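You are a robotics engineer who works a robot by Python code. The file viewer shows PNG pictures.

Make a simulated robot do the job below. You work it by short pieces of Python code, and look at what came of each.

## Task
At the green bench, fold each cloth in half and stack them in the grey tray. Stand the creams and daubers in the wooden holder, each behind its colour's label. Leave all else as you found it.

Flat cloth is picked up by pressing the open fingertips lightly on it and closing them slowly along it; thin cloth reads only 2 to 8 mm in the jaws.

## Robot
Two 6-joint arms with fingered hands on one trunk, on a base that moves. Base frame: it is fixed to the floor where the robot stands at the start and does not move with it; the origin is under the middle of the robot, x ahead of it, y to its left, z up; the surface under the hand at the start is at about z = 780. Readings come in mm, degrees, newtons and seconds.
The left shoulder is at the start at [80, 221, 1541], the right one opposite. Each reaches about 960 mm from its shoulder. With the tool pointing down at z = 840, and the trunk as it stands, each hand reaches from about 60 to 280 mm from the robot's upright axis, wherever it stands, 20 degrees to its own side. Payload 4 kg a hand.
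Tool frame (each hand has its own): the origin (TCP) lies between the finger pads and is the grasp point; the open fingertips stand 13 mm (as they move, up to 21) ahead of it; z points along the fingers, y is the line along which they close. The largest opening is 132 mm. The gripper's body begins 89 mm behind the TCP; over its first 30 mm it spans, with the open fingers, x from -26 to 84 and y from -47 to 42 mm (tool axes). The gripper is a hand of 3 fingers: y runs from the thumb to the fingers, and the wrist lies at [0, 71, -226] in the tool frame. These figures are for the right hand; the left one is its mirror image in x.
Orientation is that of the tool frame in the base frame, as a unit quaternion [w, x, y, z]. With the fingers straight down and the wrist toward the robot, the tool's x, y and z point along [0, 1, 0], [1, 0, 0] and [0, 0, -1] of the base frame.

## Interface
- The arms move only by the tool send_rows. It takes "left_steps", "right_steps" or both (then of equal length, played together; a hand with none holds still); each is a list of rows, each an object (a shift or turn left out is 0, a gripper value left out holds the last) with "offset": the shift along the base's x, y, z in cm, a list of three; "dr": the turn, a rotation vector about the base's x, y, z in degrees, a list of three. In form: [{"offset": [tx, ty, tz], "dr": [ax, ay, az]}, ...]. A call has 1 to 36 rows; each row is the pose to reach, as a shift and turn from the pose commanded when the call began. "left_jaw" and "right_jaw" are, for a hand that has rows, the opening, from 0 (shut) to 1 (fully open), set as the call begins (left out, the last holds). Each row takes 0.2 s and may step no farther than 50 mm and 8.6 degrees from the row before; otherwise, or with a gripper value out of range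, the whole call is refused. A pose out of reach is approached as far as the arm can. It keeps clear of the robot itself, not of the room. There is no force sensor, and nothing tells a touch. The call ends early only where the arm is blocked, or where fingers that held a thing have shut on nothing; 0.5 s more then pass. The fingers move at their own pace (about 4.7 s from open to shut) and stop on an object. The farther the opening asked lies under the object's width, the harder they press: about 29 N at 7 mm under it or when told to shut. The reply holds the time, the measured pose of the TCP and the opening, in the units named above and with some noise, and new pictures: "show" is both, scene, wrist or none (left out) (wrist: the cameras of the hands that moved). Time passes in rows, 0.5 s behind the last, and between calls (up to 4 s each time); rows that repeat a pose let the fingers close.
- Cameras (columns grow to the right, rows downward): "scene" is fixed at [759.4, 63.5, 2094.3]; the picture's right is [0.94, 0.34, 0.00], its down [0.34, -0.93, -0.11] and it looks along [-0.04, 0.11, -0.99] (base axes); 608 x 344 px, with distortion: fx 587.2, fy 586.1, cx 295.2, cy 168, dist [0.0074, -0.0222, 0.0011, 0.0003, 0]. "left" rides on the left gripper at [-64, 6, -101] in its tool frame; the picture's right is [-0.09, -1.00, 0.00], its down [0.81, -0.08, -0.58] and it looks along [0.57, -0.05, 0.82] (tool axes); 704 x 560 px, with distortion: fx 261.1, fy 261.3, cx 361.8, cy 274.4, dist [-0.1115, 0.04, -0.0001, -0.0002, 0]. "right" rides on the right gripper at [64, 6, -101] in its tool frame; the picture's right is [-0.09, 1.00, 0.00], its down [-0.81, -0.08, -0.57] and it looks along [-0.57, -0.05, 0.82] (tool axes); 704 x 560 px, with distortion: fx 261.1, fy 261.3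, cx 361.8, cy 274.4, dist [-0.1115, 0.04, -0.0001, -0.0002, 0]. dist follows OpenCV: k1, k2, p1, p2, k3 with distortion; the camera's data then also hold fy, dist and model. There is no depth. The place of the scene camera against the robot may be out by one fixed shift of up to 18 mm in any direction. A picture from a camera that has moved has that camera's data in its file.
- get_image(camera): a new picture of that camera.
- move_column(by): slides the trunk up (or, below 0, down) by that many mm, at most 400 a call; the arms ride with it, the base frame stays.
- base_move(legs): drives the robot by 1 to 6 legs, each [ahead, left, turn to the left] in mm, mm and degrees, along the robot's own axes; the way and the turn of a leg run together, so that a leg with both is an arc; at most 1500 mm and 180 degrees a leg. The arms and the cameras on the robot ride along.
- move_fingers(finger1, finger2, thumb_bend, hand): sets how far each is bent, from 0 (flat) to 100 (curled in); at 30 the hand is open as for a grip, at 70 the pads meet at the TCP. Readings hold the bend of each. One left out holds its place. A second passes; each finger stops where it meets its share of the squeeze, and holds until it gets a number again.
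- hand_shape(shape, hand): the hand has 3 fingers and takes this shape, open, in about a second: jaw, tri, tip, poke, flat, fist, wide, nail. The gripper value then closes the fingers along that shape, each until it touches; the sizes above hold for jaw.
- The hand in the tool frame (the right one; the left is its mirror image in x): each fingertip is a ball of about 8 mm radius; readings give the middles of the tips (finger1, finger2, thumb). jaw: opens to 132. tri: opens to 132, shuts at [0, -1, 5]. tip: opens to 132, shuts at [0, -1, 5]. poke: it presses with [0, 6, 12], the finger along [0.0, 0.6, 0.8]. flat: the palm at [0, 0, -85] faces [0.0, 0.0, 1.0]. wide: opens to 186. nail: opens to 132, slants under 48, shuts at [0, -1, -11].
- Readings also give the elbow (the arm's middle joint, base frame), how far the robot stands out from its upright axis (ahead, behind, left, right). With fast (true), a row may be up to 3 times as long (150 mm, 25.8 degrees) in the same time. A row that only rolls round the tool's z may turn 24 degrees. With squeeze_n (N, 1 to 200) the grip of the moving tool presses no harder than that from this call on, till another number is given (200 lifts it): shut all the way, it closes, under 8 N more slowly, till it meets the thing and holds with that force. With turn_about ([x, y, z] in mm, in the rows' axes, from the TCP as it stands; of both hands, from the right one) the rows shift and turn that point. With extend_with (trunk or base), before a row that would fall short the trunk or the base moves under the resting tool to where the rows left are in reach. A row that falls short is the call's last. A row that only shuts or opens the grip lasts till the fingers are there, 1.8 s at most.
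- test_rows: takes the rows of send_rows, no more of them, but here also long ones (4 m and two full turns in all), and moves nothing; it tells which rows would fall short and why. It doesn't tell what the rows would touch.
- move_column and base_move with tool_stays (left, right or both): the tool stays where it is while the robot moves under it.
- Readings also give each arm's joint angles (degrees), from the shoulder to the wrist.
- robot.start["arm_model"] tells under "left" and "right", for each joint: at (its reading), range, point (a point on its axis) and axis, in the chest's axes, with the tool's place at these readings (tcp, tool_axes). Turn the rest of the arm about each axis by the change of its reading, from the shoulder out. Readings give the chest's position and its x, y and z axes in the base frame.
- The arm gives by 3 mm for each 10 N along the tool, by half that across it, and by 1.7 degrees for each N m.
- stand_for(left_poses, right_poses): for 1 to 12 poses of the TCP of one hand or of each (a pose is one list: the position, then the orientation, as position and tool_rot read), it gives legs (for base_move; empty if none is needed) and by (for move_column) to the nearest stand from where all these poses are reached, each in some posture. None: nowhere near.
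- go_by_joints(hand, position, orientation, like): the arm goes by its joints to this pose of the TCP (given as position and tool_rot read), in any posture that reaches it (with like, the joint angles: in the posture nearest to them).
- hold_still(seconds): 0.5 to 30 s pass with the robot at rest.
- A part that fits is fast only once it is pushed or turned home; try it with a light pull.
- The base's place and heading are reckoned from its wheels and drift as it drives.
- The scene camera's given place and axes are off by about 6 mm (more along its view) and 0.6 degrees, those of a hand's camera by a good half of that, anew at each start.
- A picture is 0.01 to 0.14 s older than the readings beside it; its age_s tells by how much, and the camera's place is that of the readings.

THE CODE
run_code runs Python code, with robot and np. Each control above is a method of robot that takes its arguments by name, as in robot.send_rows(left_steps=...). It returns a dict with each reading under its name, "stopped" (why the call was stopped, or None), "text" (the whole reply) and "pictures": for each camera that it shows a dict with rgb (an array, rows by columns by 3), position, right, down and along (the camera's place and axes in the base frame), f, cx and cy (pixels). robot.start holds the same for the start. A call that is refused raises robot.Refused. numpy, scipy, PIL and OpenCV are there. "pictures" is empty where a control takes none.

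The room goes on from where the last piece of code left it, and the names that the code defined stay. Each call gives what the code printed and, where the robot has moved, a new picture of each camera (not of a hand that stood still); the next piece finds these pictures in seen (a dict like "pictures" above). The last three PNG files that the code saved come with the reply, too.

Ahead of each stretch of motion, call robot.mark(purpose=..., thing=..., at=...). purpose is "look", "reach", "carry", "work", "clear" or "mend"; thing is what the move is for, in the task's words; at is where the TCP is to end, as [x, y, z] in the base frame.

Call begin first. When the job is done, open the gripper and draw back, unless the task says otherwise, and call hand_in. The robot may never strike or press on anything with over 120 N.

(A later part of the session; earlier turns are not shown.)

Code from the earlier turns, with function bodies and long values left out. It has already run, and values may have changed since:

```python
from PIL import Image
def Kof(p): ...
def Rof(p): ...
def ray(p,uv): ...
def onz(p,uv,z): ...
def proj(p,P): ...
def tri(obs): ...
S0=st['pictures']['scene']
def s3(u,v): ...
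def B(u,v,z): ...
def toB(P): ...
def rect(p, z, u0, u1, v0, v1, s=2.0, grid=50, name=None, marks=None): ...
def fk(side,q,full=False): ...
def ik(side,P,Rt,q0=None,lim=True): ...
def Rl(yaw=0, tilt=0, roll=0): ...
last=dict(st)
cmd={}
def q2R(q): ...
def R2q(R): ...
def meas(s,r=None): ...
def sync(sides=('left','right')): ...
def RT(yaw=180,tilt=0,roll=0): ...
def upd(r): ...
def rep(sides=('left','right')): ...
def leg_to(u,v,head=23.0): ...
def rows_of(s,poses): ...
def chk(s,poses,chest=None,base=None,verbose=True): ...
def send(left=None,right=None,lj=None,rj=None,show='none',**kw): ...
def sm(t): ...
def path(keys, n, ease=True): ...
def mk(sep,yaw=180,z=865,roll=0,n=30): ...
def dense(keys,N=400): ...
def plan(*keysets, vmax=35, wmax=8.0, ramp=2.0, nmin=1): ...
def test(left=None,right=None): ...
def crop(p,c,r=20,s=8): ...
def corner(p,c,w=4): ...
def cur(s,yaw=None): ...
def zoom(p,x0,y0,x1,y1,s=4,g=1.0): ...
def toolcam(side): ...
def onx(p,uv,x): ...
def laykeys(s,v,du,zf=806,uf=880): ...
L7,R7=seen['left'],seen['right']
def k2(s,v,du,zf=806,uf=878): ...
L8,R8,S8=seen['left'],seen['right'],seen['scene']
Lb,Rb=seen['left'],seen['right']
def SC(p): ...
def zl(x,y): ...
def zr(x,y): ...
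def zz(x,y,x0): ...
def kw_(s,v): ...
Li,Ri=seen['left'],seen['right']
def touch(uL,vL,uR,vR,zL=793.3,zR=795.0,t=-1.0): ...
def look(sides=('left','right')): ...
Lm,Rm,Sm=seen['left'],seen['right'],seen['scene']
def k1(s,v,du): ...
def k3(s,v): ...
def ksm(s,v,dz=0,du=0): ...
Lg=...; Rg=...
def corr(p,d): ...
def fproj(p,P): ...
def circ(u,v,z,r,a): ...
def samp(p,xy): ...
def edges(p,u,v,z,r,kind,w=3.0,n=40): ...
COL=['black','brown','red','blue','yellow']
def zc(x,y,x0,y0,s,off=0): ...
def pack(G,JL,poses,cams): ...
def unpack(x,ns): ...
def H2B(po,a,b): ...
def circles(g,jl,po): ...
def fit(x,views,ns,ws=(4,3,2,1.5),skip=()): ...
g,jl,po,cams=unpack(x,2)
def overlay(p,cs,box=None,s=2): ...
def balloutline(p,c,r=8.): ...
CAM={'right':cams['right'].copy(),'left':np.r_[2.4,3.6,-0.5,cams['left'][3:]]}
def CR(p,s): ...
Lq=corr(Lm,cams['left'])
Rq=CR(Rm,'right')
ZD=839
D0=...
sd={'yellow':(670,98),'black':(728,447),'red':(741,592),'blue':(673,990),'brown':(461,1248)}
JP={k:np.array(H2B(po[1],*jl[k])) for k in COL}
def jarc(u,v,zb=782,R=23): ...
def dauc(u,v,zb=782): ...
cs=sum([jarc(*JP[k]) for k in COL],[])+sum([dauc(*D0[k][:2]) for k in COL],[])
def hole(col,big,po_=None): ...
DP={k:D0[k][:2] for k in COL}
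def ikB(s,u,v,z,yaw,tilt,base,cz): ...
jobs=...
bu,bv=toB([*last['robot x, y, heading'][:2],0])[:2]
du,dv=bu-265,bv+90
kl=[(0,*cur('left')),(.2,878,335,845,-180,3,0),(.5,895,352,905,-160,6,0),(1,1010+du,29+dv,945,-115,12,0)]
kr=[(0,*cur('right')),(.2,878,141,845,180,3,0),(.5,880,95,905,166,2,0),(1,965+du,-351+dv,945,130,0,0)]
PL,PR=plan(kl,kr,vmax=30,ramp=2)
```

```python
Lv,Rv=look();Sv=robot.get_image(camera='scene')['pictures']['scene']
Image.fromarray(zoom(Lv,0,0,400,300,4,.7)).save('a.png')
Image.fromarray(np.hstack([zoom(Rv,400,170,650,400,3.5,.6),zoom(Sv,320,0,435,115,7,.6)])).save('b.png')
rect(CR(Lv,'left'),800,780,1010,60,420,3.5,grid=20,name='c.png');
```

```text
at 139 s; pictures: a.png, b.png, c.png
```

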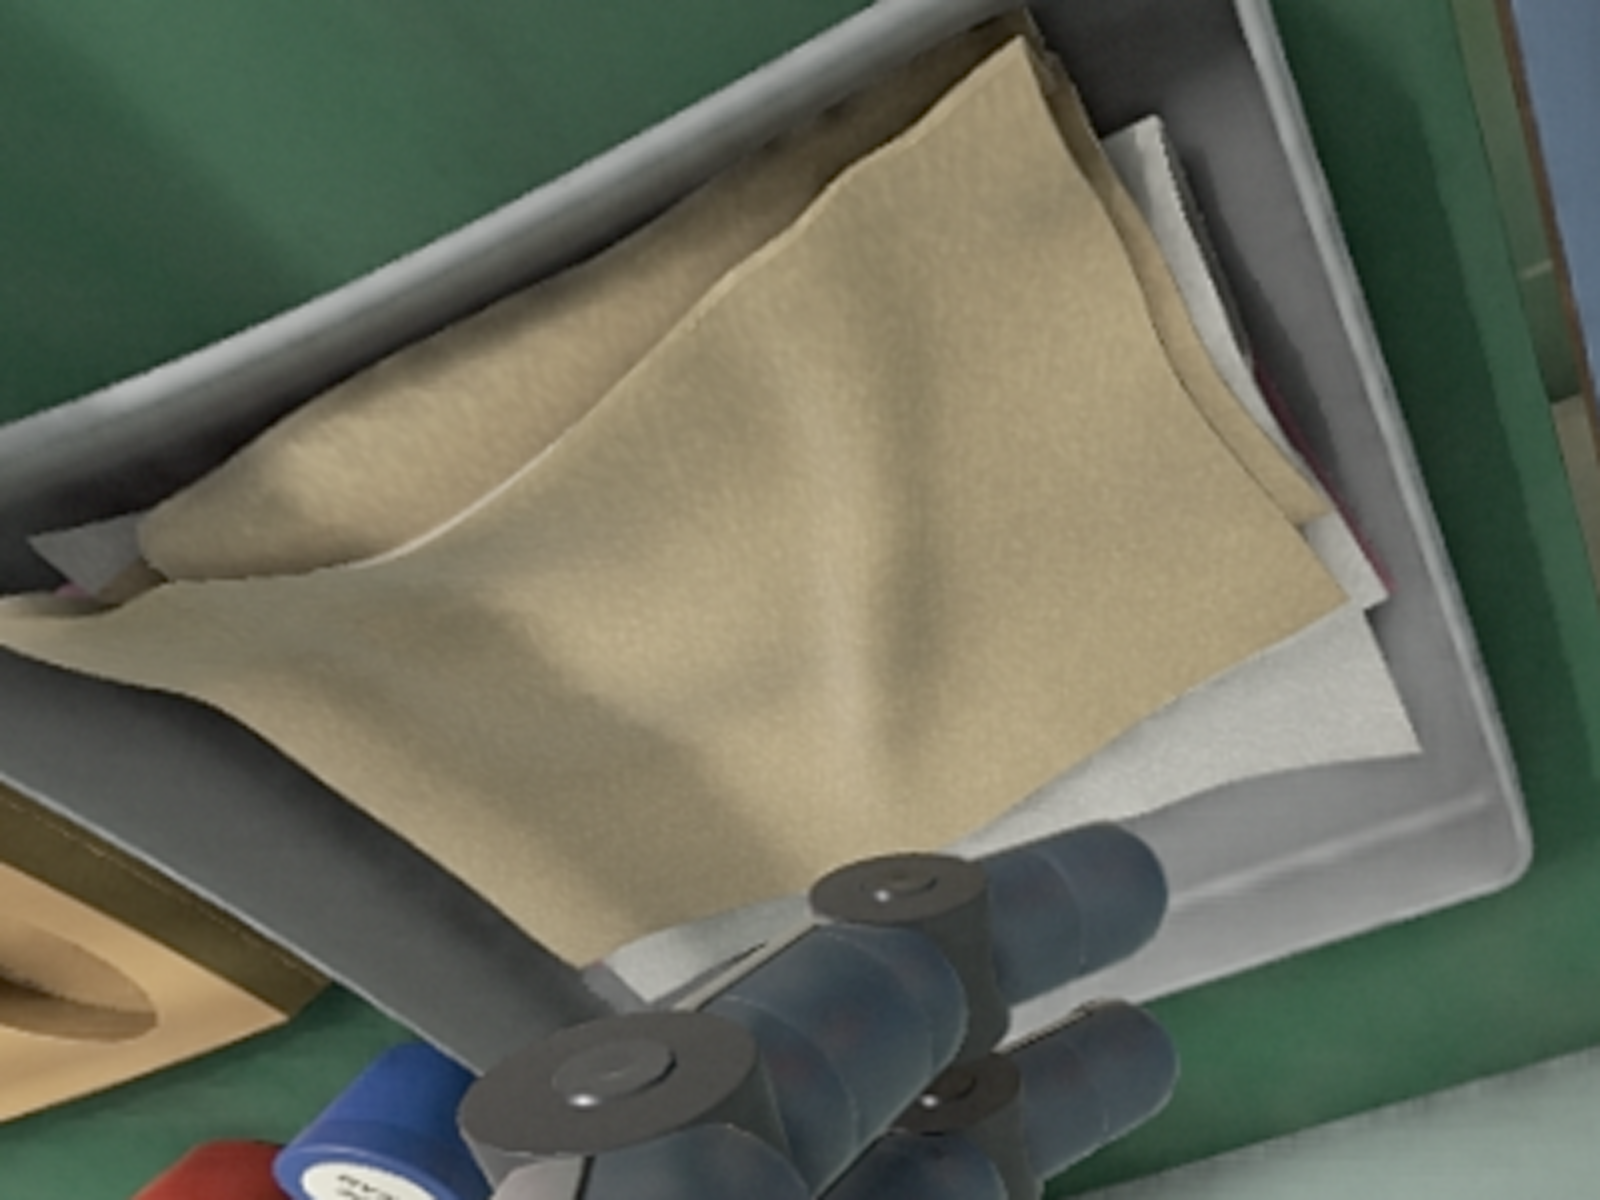

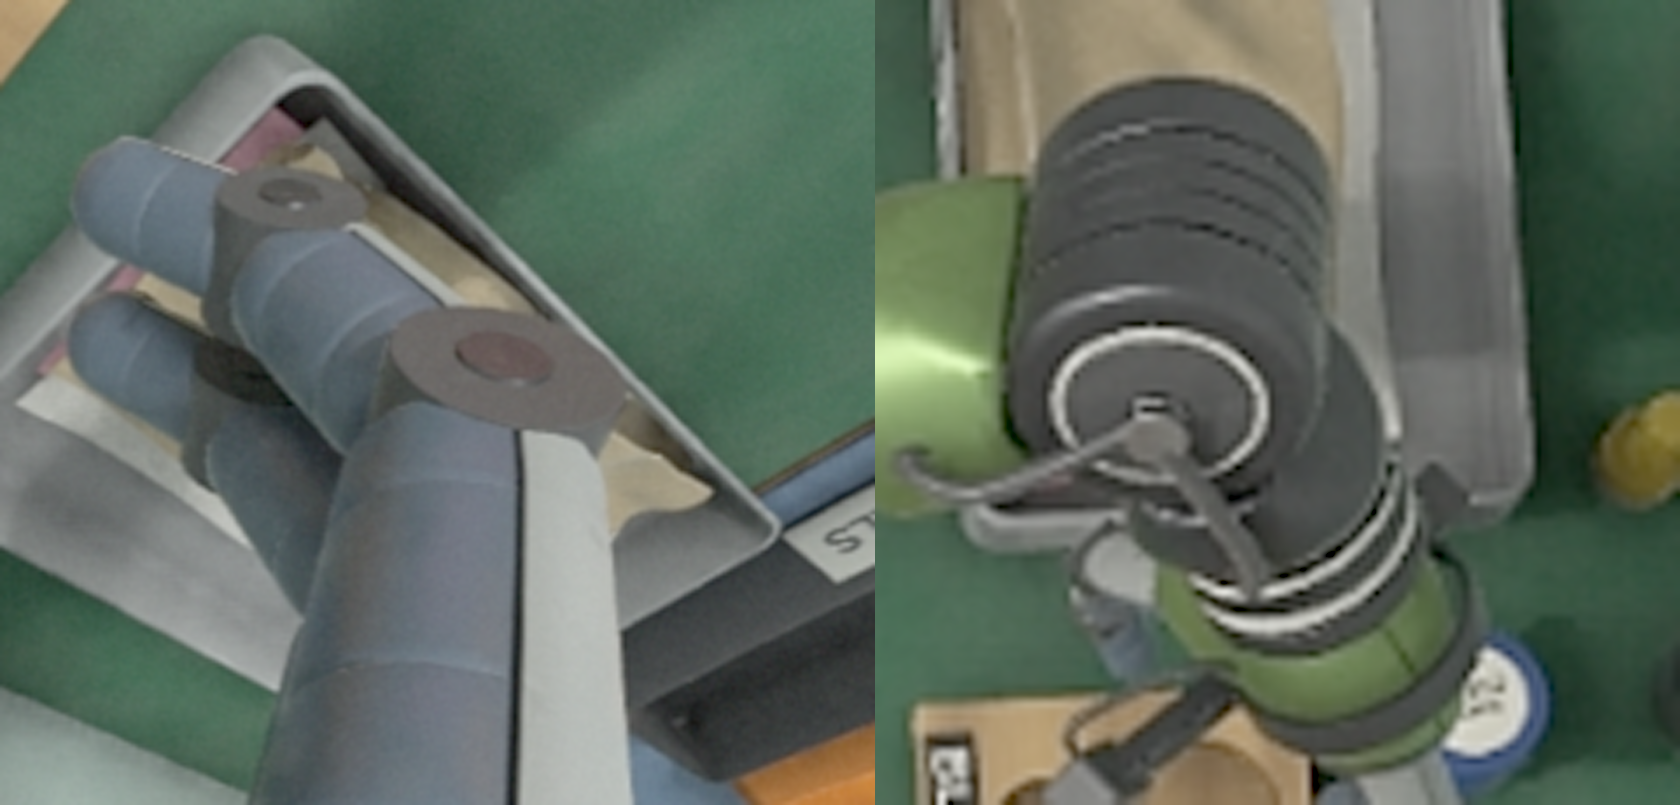

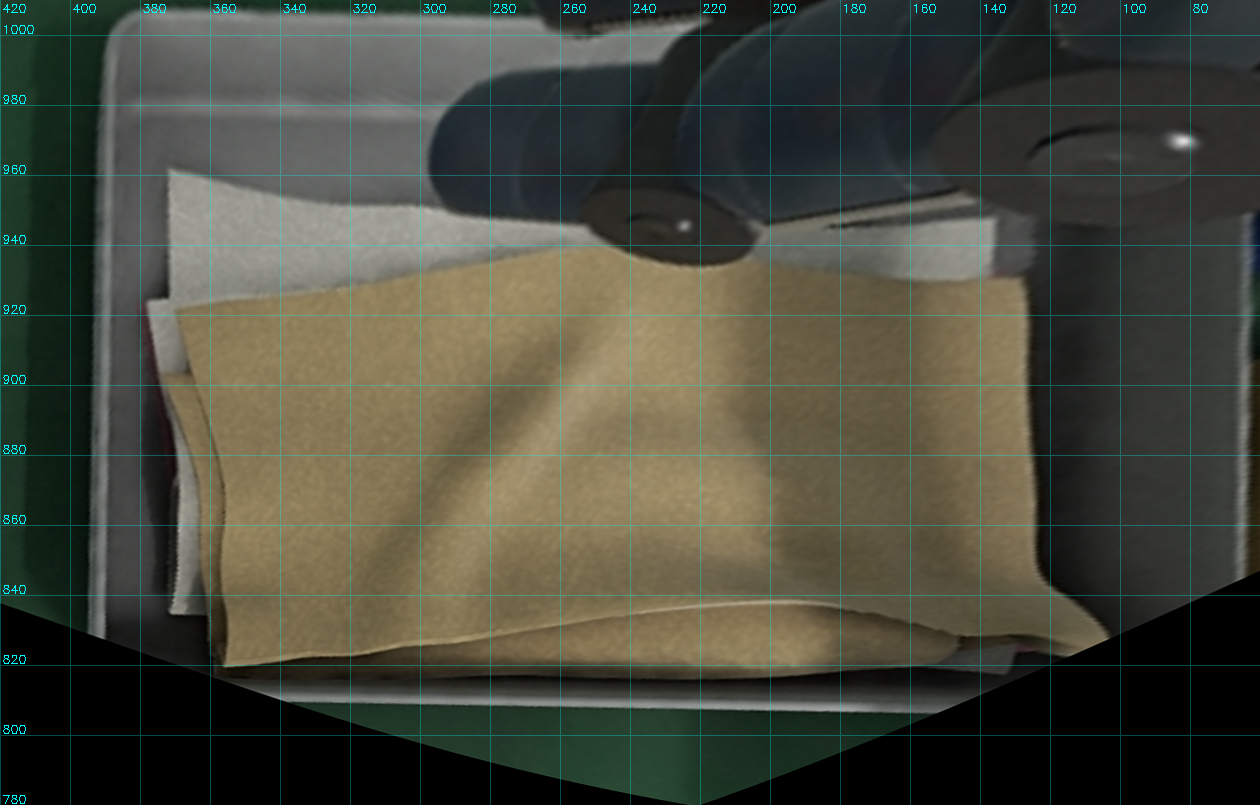

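```python
Lc_=CR(Lv,'left')
print(toB(onz(Lc_,(1420/4-.4,750/4-.4),786)),toB(onz(Lc_,(1385/4-.4,600/4-.4),790)),toB(onz(Lc_,(1350/4-.4,603/4-.4),795)),toB(onz(Lc_,(1325/4-.4,515/4-.4),795)))
PL=plan([(0,*cur('left',-115)),(.7,914,354,860,-176,-5,0),(1,914,352,808,-180,-7,0)],vmax=26,ramp=2)
PL+=[(B(914,352,z),RT(-180,-7)) for z in (804,802.3)]
chk('left',PL)
if test(left=PL):
    robot.mark(purpose='mend',thing='white cloth',at=[float(a) for a in PL[-1][0]])
    r=send(left=PL,lj=62/132);rep(['left']);print(last['left_fingertips'])
```

```text
[968.5 369.8 786. ] [928.1 376.1 790. ] [924.1 369.1 795. ] [904.8 371.5 795. ]
left n 15 maxstep 23.7 7.3 ikerr 0.0 qmin [ -15.6   39.7   39.9  -41.9  -88.1 -165.7] qmax [ -12.    44.9   68.1   -7.7  -52.6 -104.3] end [ -12.    44.9   39.9   -7.9  -52.6 -165.4]
t 142.5 stopped None base [175.6 263.2] 23.2 chest z 1342.4
  left [914.6 351.4 803.8] err [ 0.6 -0.6  1.5] rot err [ 0.1 -0.1  0.2] w 61.2 bend [52.0, 51.0, 52.0] q [ -12.3   43.8   42.6   -8.3  -54.  -165. ]
[[-12.0, 37.4, 5.2], [11.9, 38.6, 5.7], [-0.1, -39.1, 4.1]]
at 143 s; pictures: scene, left
```

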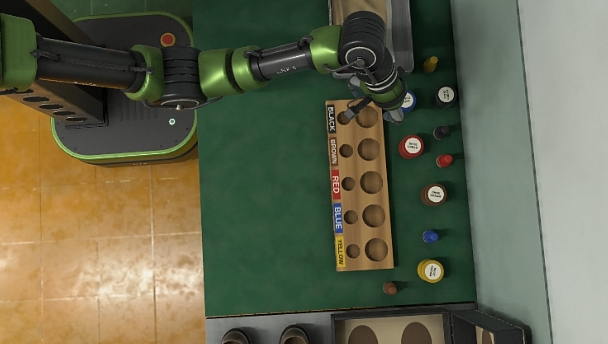

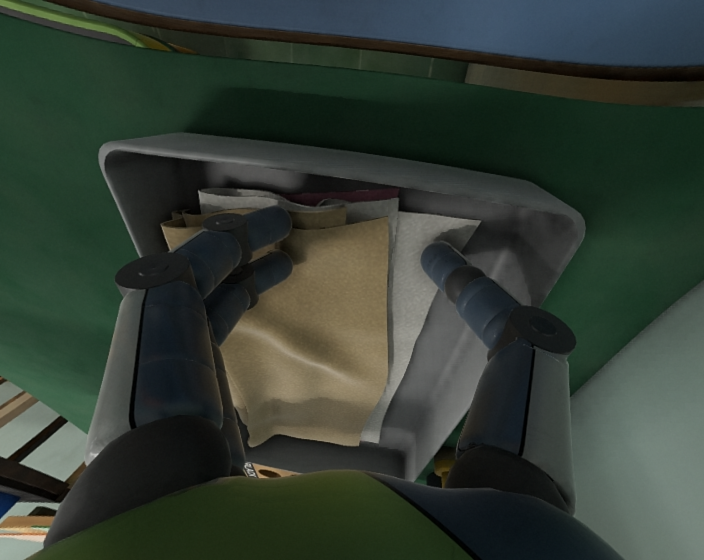

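```python
import inspect
L,R=look()
from PIL import Image
Image.fromarray(L['rgb']).save('L.png')
S=robot.get_image(camera='scene')
print(S.keys())
print(last.keys())
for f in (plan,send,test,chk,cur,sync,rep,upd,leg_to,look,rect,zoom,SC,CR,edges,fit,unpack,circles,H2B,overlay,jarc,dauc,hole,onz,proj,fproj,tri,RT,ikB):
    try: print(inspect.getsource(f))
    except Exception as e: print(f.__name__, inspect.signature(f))
```

```text
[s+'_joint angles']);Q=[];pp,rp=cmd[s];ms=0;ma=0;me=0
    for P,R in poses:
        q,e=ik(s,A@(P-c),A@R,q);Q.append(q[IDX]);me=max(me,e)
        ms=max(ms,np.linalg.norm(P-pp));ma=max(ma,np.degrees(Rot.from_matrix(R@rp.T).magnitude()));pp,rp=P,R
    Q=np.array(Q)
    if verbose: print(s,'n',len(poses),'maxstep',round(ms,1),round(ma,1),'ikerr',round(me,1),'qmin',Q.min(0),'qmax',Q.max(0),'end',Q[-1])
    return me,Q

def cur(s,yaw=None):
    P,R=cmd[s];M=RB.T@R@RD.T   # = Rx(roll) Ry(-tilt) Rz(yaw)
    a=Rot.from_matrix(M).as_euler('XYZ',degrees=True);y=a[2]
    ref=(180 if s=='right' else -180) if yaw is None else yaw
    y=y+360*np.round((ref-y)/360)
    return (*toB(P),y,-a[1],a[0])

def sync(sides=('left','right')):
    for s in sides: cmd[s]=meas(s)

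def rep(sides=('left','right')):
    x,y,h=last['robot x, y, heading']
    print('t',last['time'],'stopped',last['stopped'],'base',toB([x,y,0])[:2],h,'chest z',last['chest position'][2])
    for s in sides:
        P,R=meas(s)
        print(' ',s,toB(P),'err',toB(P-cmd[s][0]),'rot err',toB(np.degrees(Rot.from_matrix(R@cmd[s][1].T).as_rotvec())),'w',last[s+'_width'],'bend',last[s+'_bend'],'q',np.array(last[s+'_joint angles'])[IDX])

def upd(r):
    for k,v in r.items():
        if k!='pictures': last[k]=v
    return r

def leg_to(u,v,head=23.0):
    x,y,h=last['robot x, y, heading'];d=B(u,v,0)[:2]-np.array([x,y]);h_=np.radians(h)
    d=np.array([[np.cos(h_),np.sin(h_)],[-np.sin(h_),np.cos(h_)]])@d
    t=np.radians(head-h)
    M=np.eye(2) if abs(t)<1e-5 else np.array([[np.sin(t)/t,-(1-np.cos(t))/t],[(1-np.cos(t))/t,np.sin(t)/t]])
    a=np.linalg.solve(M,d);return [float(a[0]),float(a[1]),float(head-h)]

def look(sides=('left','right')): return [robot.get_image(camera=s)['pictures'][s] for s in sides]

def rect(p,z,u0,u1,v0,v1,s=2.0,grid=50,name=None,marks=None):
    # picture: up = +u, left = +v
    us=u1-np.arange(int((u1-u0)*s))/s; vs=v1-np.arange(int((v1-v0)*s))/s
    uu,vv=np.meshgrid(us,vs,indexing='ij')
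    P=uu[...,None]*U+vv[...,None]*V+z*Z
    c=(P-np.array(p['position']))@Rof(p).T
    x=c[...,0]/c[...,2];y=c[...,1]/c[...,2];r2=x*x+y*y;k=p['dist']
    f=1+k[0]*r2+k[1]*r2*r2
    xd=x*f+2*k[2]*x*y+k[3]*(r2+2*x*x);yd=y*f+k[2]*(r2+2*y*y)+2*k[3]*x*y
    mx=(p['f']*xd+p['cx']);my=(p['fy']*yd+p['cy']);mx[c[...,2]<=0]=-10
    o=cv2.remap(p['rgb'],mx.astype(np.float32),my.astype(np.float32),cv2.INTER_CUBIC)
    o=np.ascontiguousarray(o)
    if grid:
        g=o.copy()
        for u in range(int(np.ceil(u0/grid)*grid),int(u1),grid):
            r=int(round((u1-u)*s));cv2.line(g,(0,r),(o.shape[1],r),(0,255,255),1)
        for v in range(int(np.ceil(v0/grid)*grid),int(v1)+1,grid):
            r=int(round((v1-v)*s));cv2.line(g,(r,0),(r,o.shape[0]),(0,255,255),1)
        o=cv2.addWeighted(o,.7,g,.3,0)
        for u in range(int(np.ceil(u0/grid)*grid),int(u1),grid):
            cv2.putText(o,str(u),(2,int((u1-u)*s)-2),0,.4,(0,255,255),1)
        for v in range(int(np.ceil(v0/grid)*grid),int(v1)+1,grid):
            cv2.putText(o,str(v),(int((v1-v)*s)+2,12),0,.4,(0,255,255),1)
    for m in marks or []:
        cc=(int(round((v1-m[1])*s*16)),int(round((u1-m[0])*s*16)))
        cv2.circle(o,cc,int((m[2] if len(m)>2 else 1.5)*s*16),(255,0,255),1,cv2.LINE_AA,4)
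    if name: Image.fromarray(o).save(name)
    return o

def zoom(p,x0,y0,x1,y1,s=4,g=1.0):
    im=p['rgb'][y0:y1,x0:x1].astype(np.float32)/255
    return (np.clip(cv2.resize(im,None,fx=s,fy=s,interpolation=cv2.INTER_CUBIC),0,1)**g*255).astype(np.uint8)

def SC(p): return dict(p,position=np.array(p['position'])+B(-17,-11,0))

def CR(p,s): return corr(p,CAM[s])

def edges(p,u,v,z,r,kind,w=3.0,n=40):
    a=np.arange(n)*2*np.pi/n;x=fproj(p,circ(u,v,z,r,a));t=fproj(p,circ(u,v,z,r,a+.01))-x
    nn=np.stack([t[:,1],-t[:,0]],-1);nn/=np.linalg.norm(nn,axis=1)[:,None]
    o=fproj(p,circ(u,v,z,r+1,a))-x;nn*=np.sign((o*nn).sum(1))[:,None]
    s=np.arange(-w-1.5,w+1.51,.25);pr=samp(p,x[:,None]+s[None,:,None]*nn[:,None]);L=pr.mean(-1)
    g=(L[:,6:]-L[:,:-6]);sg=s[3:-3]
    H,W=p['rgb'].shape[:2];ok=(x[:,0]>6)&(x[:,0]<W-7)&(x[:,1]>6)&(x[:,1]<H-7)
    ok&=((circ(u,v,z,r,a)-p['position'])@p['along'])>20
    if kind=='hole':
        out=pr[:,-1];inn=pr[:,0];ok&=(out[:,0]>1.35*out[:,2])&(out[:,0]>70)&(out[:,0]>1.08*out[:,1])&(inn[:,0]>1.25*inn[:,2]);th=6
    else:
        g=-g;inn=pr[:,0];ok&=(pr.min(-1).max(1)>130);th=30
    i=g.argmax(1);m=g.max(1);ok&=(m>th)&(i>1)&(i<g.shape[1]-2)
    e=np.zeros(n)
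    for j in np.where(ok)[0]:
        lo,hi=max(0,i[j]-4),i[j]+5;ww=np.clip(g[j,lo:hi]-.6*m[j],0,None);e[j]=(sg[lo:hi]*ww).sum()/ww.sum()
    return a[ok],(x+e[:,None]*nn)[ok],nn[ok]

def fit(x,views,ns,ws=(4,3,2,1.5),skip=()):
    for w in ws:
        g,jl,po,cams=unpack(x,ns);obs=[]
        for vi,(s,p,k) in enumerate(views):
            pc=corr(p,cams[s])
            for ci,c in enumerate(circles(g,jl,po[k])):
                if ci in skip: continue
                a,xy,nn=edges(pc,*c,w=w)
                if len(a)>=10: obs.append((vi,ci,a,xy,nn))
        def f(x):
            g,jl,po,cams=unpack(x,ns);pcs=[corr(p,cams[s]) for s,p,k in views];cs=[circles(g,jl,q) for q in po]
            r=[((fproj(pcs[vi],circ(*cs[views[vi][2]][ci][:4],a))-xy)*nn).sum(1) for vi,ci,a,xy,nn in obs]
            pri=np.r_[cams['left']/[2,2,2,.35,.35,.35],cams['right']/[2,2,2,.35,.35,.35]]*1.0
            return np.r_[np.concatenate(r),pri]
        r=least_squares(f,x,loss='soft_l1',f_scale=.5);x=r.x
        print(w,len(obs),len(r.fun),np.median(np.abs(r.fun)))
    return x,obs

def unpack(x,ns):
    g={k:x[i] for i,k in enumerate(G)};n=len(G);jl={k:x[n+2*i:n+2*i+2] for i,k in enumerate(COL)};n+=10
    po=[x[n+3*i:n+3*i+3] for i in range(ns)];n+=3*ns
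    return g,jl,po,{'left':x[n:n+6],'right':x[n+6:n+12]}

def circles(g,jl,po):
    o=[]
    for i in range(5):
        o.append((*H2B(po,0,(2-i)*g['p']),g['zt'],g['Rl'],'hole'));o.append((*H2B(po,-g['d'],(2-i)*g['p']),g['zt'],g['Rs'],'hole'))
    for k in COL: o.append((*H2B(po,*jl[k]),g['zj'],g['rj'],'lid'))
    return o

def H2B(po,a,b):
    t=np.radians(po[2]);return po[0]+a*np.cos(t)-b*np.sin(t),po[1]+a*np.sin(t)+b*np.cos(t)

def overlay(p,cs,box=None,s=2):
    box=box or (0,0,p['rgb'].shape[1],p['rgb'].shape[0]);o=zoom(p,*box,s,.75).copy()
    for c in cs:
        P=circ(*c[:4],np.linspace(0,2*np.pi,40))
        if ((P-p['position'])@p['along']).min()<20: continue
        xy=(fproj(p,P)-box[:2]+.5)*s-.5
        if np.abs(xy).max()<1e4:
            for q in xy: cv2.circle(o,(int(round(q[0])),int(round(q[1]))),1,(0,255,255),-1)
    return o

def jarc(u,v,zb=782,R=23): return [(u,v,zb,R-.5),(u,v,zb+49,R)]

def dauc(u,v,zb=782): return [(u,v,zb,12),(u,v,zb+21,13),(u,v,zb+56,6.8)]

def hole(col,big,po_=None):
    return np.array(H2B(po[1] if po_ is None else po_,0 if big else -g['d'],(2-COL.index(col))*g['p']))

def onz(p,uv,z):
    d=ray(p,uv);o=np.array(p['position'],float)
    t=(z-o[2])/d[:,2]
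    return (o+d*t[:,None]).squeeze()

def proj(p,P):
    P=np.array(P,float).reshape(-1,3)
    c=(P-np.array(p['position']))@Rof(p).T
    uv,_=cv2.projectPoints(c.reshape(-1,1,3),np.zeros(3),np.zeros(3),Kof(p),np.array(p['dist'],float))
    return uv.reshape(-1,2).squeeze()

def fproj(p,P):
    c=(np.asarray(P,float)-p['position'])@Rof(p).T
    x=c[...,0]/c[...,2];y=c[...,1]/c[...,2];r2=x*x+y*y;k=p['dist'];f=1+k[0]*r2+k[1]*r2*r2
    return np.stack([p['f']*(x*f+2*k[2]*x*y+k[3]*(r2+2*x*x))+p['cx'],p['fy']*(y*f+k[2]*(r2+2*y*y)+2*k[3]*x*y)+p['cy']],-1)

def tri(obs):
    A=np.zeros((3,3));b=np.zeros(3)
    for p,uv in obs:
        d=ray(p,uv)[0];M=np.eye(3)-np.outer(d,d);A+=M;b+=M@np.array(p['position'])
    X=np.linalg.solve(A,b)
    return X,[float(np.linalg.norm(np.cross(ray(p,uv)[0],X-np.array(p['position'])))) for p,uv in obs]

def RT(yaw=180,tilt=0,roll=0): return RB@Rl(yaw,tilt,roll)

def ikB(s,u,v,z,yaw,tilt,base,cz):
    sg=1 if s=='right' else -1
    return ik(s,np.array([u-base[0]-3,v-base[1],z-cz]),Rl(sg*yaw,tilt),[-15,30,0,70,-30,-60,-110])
at 143 s; pictures: L.png
```

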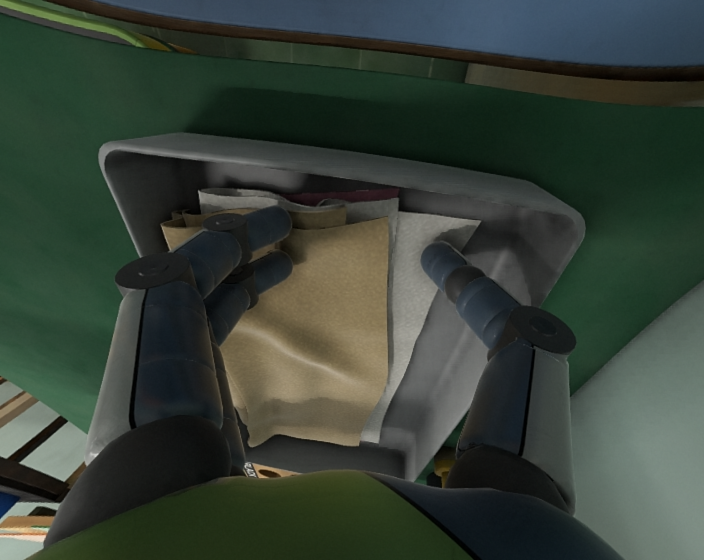

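```python
rep()
print({k:last[k] for k in last if 'left' in k})
Image.fromarray(zoom(L,140,160,520,470,3,.8)).save('Lz.png')
```

```text
t 142.5 stopped None base [175.6 263.2] 23.2 chest z 1342.4
  left [914.6 351.4 803.8] err [ 0.6 -0.6  1.5] rot err [ 0.1 -0.1  0.2] w 61.2 bend [52.0, 51.0, 52.0] q [ -12.3   43.8   42.6   -8.3  -54.  -165. ]
  right [875.5   1.3 944.6] err [-0.1 -0.9 -0.4] rot err [ 0.1  0.  -0.1] w 59.5 bend [52.0, 52.0, 52.0] q [  -1.3   34.6   81.6  -30.3  -88.8 -135.1]
{'left_position': [704.6, 680.8, 803.8], 'left_tool_rot': [0.05, 0.833, -0.549, -0.034], 'left_width': 61.2, 'left_shape': 'jaw', 'left_bend': [52.0, 51.0, 52.0], 'left_fingertips': [[-12.0, 37.4, 5.2], [11.9, 38.6, 5.7], [-0.1, -39.1, 4.1]], 'left_joint angles': [-12.3, 43.8, 0.0, 42.6, -8.3, -54.0, -165.0], 'left_elbow': [329.0, 597.0, 1098.0], 'trunk travel left (down, up)': [-595.0, 245.0], "left joints allow a turn about the tool's z of": [0.0, -30.0], 'stopped in row 1 (left hand)': 'the held thing left the tool; the commanded pose is now the measured one'}
at 143 s; pictures: Lz.png
```

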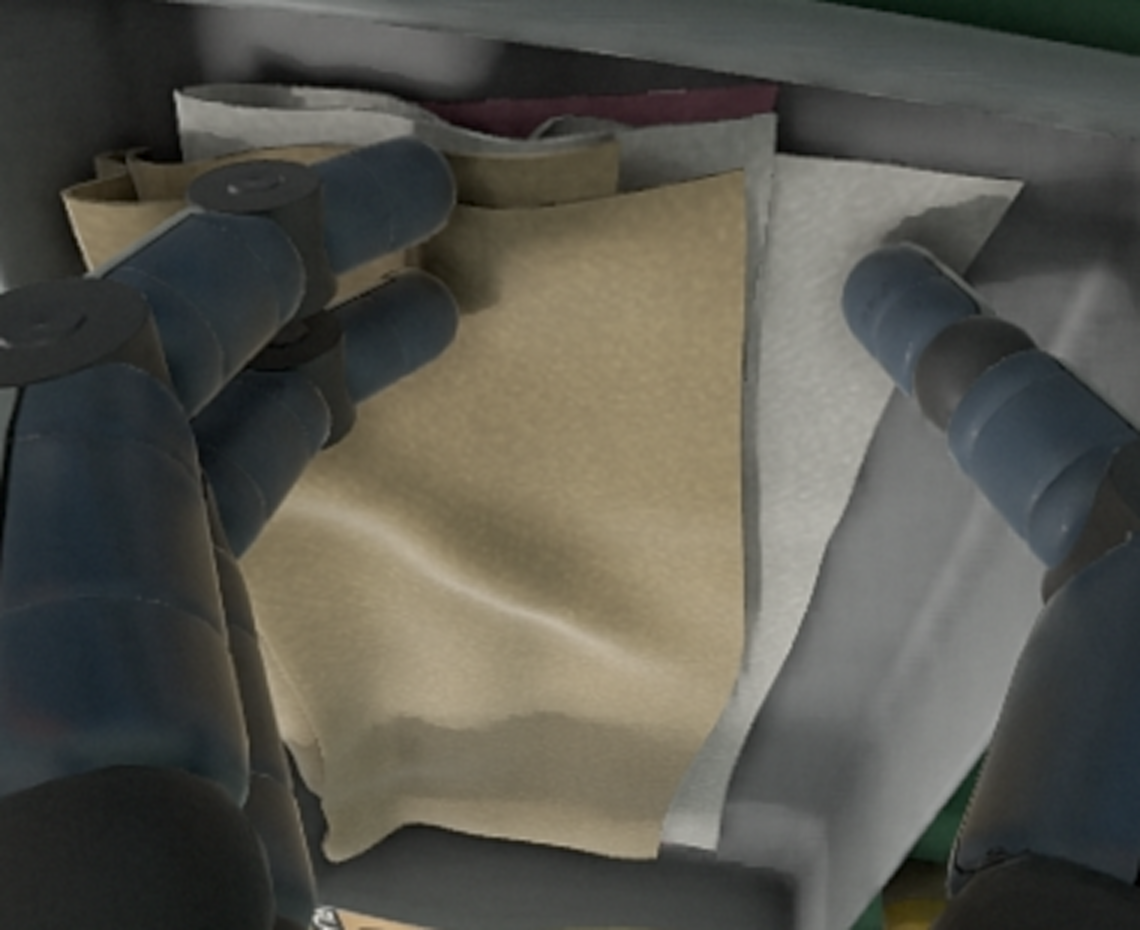

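```python
robot.mark(purpose='mend',thing='white cloth: bring its upper layer back over the lower edge',at=[float(x) for x in cmd['left'][0]])
upd(robot.move_fingers(finger1=68,finger2=68,hand='left'));rep(('left',));print(last['left_fingertips'])
L,=look(('left',))
Image.fromarray(zoom(L,140,160,520,470,3,.8)).save('Lz.png')
```

```text
t 143.5 stopped None base [175.6 263.2] 23.2 chest z 1342.4
  left [914.7 351.2 803.7] err [ 0.7 -0.8  1.4] rot err [ 0.1 -0.2  0.1] w 38.5 bend [67.0, 67.0, 52.0] q [ -12.3   43.7   42.6   -8.3  -53.9 -165. ]
[[-12.8, 12.6, 4.5], [11.6, 12.0, 5.1], [0.1, -39.8, 3.9]]
at 144 s; pictures: scene, left, Lz.png
```

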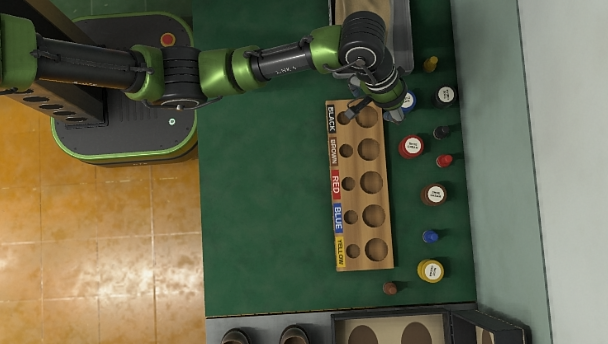

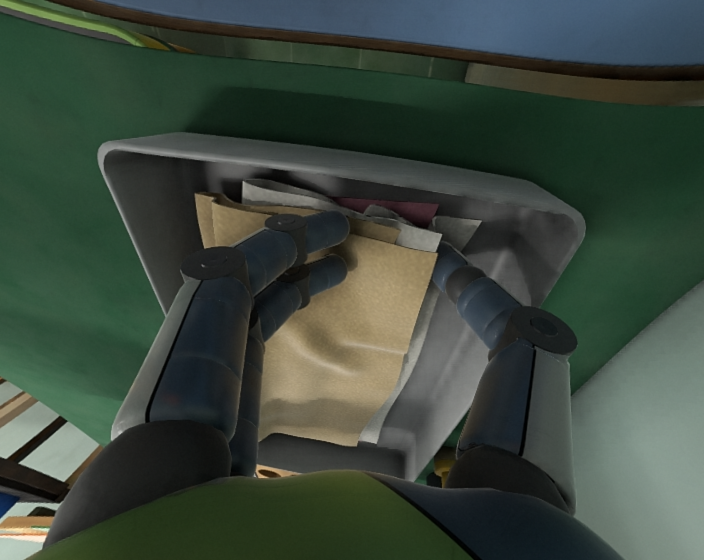

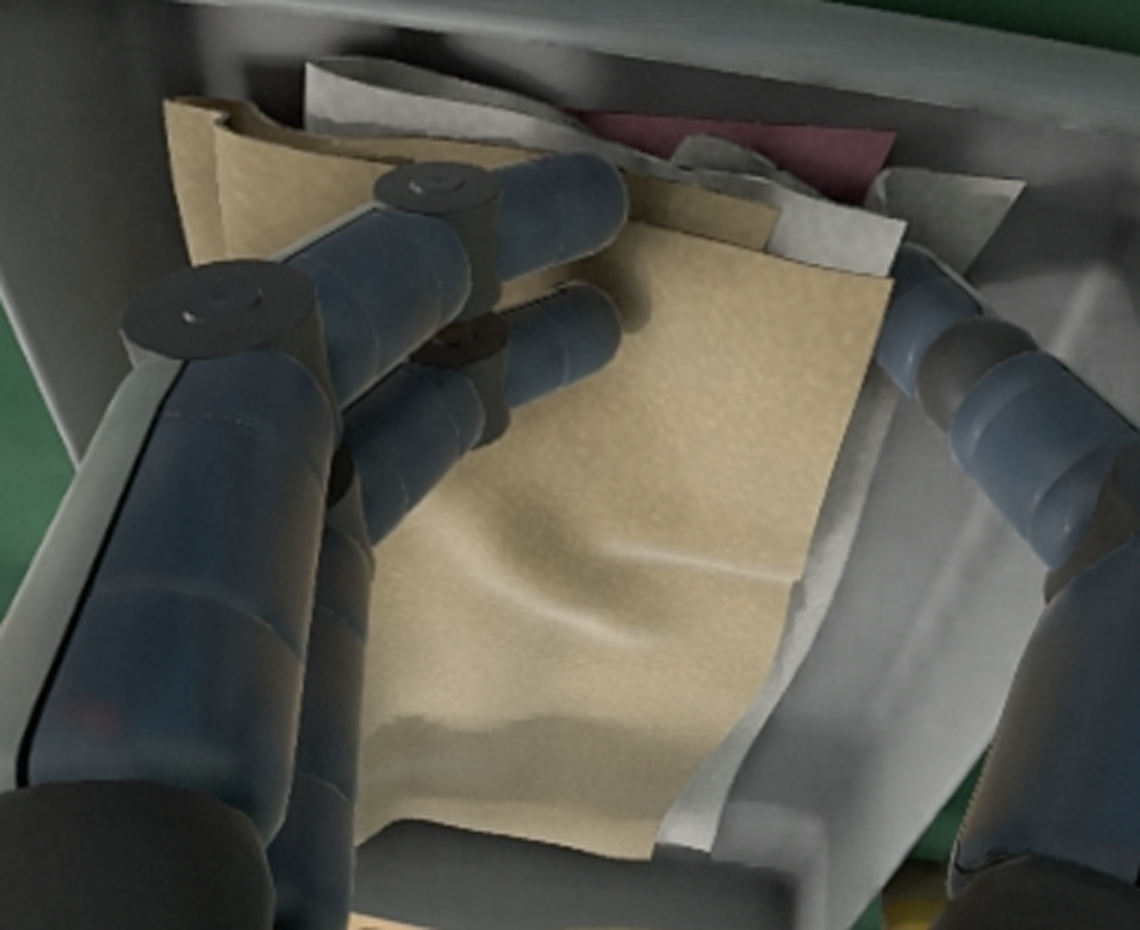

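```python
c=cur('left');print(c)
robot.mark(purpose='clear',thing='stack of cloths in the grey tray',at=[float(x) for x in B(c[0]+4,c[1],880)])
pl=plan([(0,*c),(.3,c[0]+3,c[1],c[2]+22,c[3],c[4],0),(1,c[0]+4,c[1],880,-180,0,0)],vmax=22)
chk('left',pl)
r=send(left=pl,show='wrist');rep(('left',))
L=r['pictures']['left']
Image.fromarray(zoom(L,180,120,540,440,3,.8)).save('Lz.png')
rect(CR(L,'left'),792,790,1010,80,420,3,grid=20,name='Lr.png');
```

```text
(np.float64(914.0000000000001), np.float64(352.0), np.float64(802.3), np.float64(-179.99999999999997), np.float64(-6.999999999999997), np.float64(-0.0))
left n 6 maxstep 19.5 2.7 ikerr 0.0 qmin [ -12.5   38.5   40.5   -8.6  -62.7 -166.7] qmax [ -12.    45.    63.4   -7.4  -53.3 -165.6] end [ -12.5   38.5   63.4   -8.6  -62.7 -166.7]
t 145.4 stopped None base [175.6 263.2] 23.2 chest z 1342.4
  left [917.9 351.5 880.3] err [-0.1 -0.5  0.3] rot err [0.3 0.1 0.3] w 38.5 bend [68.0, 68.0, 51.0] q [ -12.8   37.8   65.    -9.2  -63.7 -166.4]
at 145 s; pictures: scene, left, Lz.png, Lr.png
```

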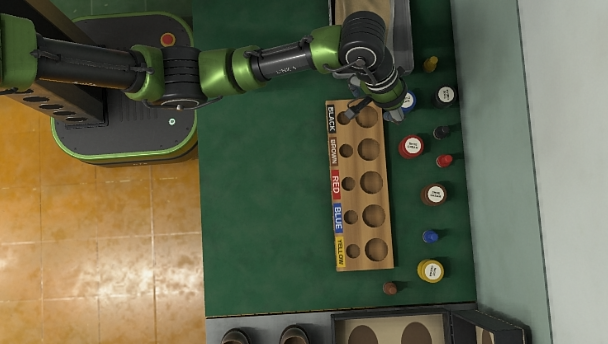

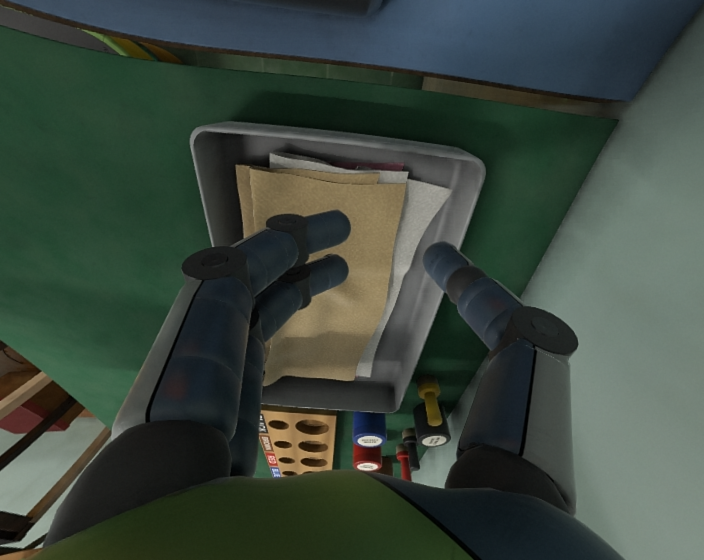

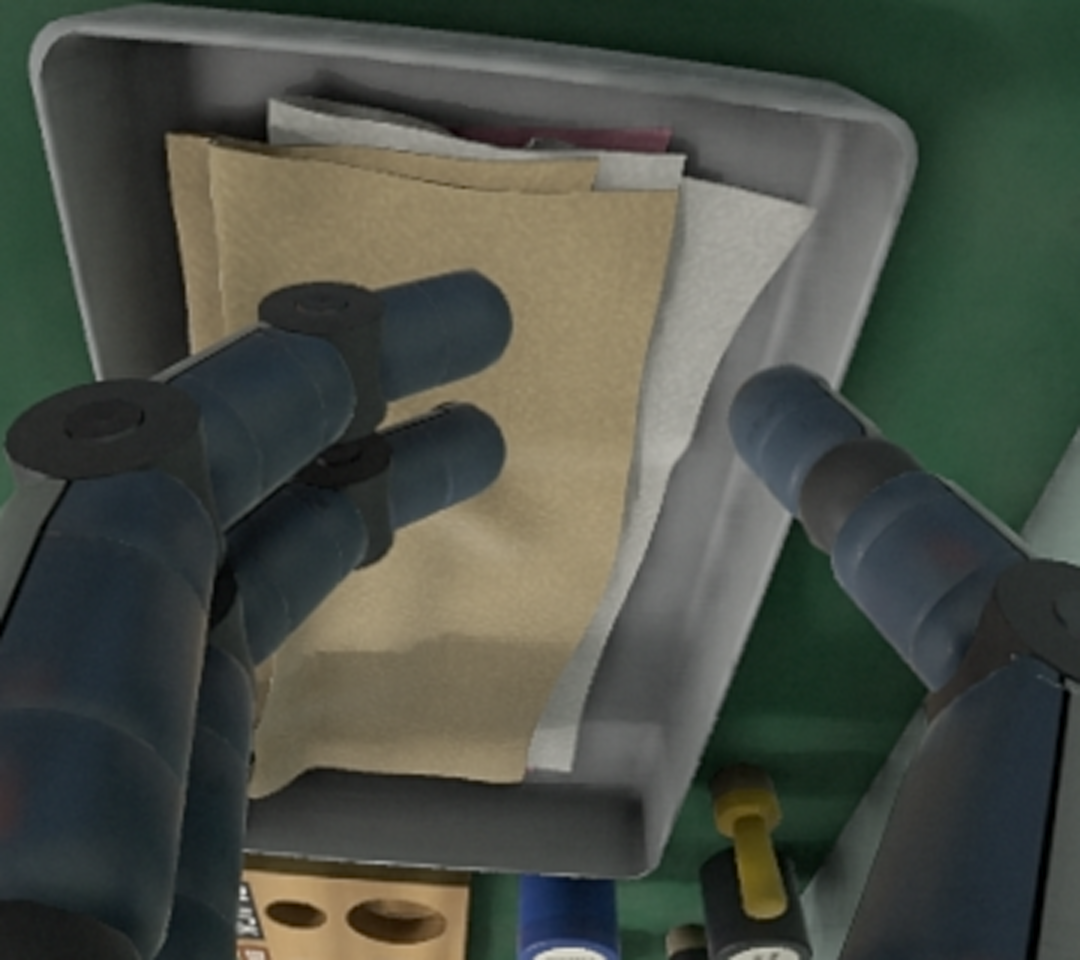

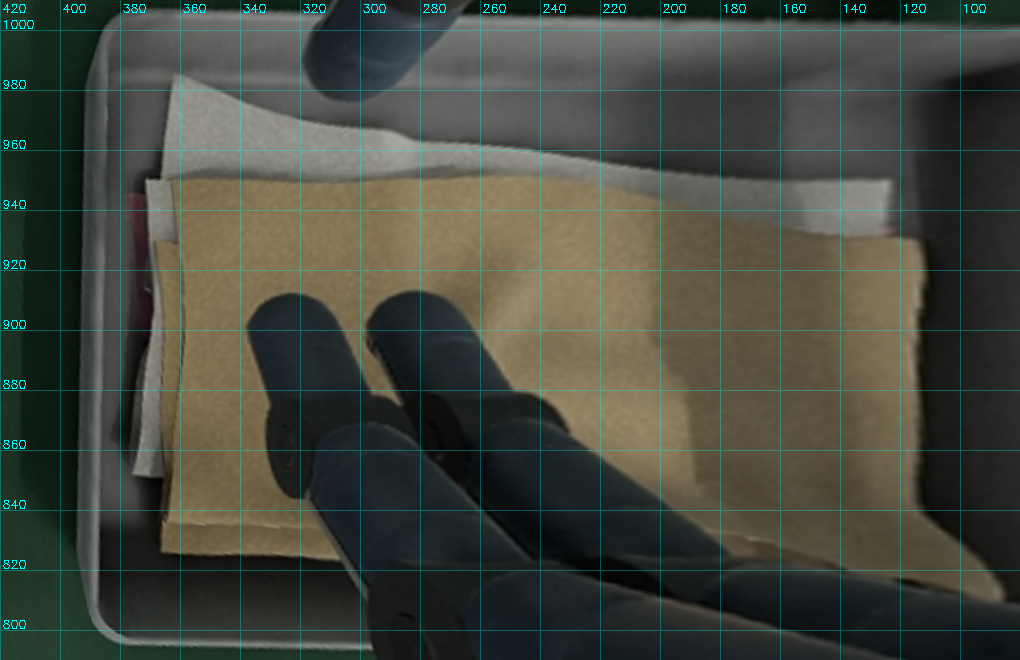

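```python
import linecache
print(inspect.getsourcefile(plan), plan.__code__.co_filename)
ks=[k for k in linecache.cache if k.startswith('<')];print(ks)
import types
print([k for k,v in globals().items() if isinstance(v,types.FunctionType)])
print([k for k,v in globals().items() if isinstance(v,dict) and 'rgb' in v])
```

```text
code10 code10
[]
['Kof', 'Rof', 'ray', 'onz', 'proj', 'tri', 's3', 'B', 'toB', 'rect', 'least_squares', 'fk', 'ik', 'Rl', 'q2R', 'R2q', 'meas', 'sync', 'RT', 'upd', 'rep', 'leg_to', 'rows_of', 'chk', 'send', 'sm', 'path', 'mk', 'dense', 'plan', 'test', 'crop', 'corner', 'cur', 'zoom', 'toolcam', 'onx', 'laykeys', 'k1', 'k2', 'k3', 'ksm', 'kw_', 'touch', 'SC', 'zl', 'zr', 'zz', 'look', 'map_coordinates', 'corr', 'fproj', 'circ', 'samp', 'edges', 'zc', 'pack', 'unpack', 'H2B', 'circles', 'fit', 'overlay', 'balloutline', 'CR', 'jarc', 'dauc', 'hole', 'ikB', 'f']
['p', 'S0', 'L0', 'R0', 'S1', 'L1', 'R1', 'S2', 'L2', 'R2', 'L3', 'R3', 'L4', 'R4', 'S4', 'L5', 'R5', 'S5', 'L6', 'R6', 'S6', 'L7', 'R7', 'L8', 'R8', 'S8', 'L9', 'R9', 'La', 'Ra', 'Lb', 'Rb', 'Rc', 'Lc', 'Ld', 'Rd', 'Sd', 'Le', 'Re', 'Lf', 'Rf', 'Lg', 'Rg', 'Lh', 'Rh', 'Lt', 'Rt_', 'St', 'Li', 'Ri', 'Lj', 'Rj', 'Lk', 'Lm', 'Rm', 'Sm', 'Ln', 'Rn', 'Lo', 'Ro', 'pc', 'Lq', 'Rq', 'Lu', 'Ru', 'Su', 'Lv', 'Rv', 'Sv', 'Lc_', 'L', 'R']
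at 145 s; pictures: none, as the robot has not moved
```

```python
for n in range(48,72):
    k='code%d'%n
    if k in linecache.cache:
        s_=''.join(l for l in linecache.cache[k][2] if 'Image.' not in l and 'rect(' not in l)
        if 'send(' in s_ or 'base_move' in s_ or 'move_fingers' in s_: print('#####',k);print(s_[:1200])
Image.fromarray(np.hstack([zoom(Lg,260,120,480,430,3,.7),zoom(Rg,235,130,455,440,3,.7)])).save('a.png')
Image.fromarray(np.hstack([Li['rgb'],Ri['rgb']])).save('b.png')
Image.fromarray(np.hstack([Lb['rgb'],Rb['rgb']])).save('c.png')
```

```text
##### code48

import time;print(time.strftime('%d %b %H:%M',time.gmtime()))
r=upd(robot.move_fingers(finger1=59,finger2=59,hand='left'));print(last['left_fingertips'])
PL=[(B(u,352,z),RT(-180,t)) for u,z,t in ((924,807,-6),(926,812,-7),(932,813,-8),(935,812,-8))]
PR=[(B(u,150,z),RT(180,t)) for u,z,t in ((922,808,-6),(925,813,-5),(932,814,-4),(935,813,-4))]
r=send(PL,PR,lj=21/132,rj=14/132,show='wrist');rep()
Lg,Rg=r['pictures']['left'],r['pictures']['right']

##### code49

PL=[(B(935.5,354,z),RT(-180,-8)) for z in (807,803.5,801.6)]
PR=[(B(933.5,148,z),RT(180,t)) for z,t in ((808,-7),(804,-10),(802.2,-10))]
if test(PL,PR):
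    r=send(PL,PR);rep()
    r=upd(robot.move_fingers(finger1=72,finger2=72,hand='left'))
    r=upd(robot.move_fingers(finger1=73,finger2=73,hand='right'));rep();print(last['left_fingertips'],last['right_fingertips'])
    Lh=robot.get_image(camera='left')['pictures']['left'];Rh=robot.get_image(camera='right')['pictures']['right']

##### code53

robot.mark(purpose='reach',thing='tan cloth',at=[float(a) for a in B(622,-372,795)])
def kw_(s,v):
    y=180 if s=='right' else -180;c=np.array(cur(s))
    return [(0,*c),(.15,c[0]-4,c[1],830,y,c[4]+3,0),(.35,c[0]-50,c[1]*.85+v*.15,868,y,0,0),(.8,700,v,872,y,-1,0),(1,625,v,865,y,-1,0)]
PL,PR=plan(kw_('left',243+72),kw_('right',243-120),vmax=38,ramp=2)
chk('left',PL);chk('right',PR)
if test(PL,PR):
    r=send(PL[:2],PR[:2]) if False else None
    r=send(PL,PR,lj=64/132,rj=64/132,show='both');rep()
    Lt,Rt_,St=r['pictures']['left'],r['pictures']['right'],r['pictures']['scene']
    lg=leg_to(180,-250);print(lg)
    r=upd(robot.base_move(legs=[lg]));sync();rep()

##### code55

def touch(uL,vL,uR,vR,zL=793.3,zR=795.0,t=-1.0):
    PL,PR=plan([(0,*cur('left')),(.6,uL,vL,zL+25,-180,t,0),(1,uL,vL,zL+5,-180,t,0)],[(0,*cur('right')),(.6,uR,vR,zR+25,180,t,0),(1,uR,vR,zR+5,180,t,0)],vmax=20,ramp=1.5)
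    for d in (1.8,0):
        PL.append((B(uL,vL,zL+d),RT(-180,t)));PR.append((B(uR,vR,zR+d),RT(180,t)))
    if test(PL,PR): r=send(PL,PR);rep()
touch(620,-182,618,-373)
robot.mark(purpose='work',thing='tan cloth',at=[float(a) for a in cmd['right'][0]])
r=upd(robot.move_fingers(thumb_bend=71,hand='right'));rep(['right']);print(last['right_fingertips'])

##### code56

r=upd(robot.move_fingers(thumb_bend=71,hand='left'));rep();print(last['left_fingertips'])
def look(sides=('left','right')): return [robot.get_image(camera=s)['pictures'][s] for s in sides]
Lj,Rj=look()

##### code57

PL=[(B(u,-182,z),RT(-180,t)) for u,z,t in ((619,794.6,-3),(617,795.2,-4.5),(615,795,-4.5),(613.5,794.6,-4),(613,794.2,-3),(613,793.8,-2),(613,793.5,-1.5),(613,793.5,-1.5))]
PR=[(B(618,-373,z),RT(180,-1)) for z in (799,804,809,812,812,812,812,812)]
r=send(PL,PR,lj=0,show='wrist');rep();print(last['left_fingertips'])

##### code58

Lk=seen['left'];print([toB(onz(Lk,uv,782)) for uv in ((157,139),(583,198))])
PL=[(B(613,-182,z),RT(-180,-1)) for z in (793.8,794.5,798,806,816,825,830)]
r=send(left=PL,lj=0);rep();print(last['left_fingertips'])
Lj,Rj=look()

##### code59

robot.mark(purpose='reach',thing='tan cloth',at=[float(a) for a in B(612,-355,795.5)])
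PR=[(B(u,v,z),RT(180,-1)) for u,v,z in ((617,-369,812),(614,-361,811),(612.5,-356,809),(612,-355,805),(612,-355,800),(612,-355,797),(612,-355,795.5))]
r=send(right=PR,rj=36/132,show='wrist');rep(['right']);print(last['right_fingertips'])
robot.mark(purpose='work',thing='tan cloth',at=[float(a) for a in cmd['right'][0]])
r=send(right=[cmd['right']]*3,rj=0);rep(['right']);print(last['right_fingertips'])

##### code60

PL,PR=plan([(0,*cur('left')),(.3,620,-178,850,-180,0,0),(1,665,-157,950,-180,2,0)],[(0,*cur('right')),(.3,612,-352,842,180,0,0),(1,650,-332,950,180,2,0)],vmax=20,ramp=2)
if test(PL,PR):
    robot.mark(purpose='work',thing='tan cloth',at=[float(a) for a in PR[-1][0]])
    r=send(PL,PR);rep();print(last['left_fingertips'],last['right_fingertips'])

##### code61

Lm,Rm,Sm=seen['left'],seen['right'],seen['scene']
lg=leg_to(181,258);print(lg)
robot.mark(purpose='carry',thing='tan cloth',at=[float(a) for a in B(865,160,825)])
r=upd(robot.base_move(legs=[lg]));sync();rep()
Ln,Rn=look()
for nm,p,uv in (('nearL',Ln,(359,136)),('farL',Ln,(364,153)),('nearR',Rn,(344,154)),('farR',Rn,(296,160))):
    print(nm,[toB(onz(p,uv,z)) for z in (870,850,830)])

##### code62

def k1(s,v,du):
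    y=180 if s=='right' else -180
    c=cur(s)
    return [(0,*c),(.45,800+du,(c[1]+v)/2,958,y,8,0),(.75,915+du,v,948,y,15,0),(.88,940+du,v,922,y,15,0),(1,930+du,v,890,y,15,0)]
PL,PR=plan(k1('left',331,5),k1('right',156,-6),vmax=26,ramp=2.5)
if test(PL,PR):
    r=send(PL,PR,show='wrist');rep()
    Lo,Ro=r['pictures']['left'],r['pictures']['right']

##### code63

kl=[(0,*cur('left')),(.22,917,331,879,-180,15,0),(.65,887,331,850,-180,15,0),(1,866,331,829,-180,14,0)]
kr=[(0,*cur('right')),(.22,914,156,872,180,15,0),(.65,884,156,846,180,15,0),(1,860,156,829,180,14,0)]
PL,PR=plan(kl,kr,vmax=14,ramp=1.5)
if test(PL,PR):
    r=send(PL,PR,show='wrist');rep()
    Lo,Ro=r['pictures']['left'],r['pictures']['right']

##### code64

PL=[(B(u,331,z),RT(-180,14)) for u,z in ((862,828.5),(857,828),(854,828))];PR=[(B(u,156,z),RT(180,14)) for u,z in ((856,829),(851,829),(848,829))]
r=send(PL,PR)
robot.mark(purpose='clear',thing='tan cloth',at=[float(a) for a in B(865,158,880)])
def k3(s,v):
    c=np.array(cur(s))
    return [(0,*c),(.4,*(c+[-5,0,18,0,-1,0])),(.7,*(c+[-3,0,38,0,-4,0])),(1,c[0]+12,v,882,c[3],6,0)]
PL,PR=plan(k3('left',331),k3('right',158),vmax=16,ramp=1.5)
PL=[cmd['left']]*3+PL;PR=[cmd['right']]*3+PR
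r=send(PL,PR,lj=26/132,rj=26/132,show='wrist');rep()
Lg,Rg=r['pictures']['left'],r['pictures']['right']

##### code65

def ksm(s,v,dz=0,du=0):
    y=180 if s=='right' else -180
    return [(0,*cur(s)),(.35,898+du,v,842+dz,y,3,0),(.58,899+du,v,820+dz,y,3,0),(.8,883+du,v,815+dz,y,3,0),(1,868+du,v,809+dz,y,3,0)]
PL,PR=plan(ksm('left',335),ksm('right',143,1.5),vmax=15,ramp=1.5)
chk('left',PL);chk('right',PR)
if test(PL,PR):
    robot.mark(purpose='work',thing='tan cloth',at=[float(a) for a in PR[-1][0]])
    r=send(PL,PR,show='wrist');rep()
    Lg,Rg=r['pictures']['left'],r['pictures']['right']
at 145 s; pictures: a.png, b.png, c.png
```

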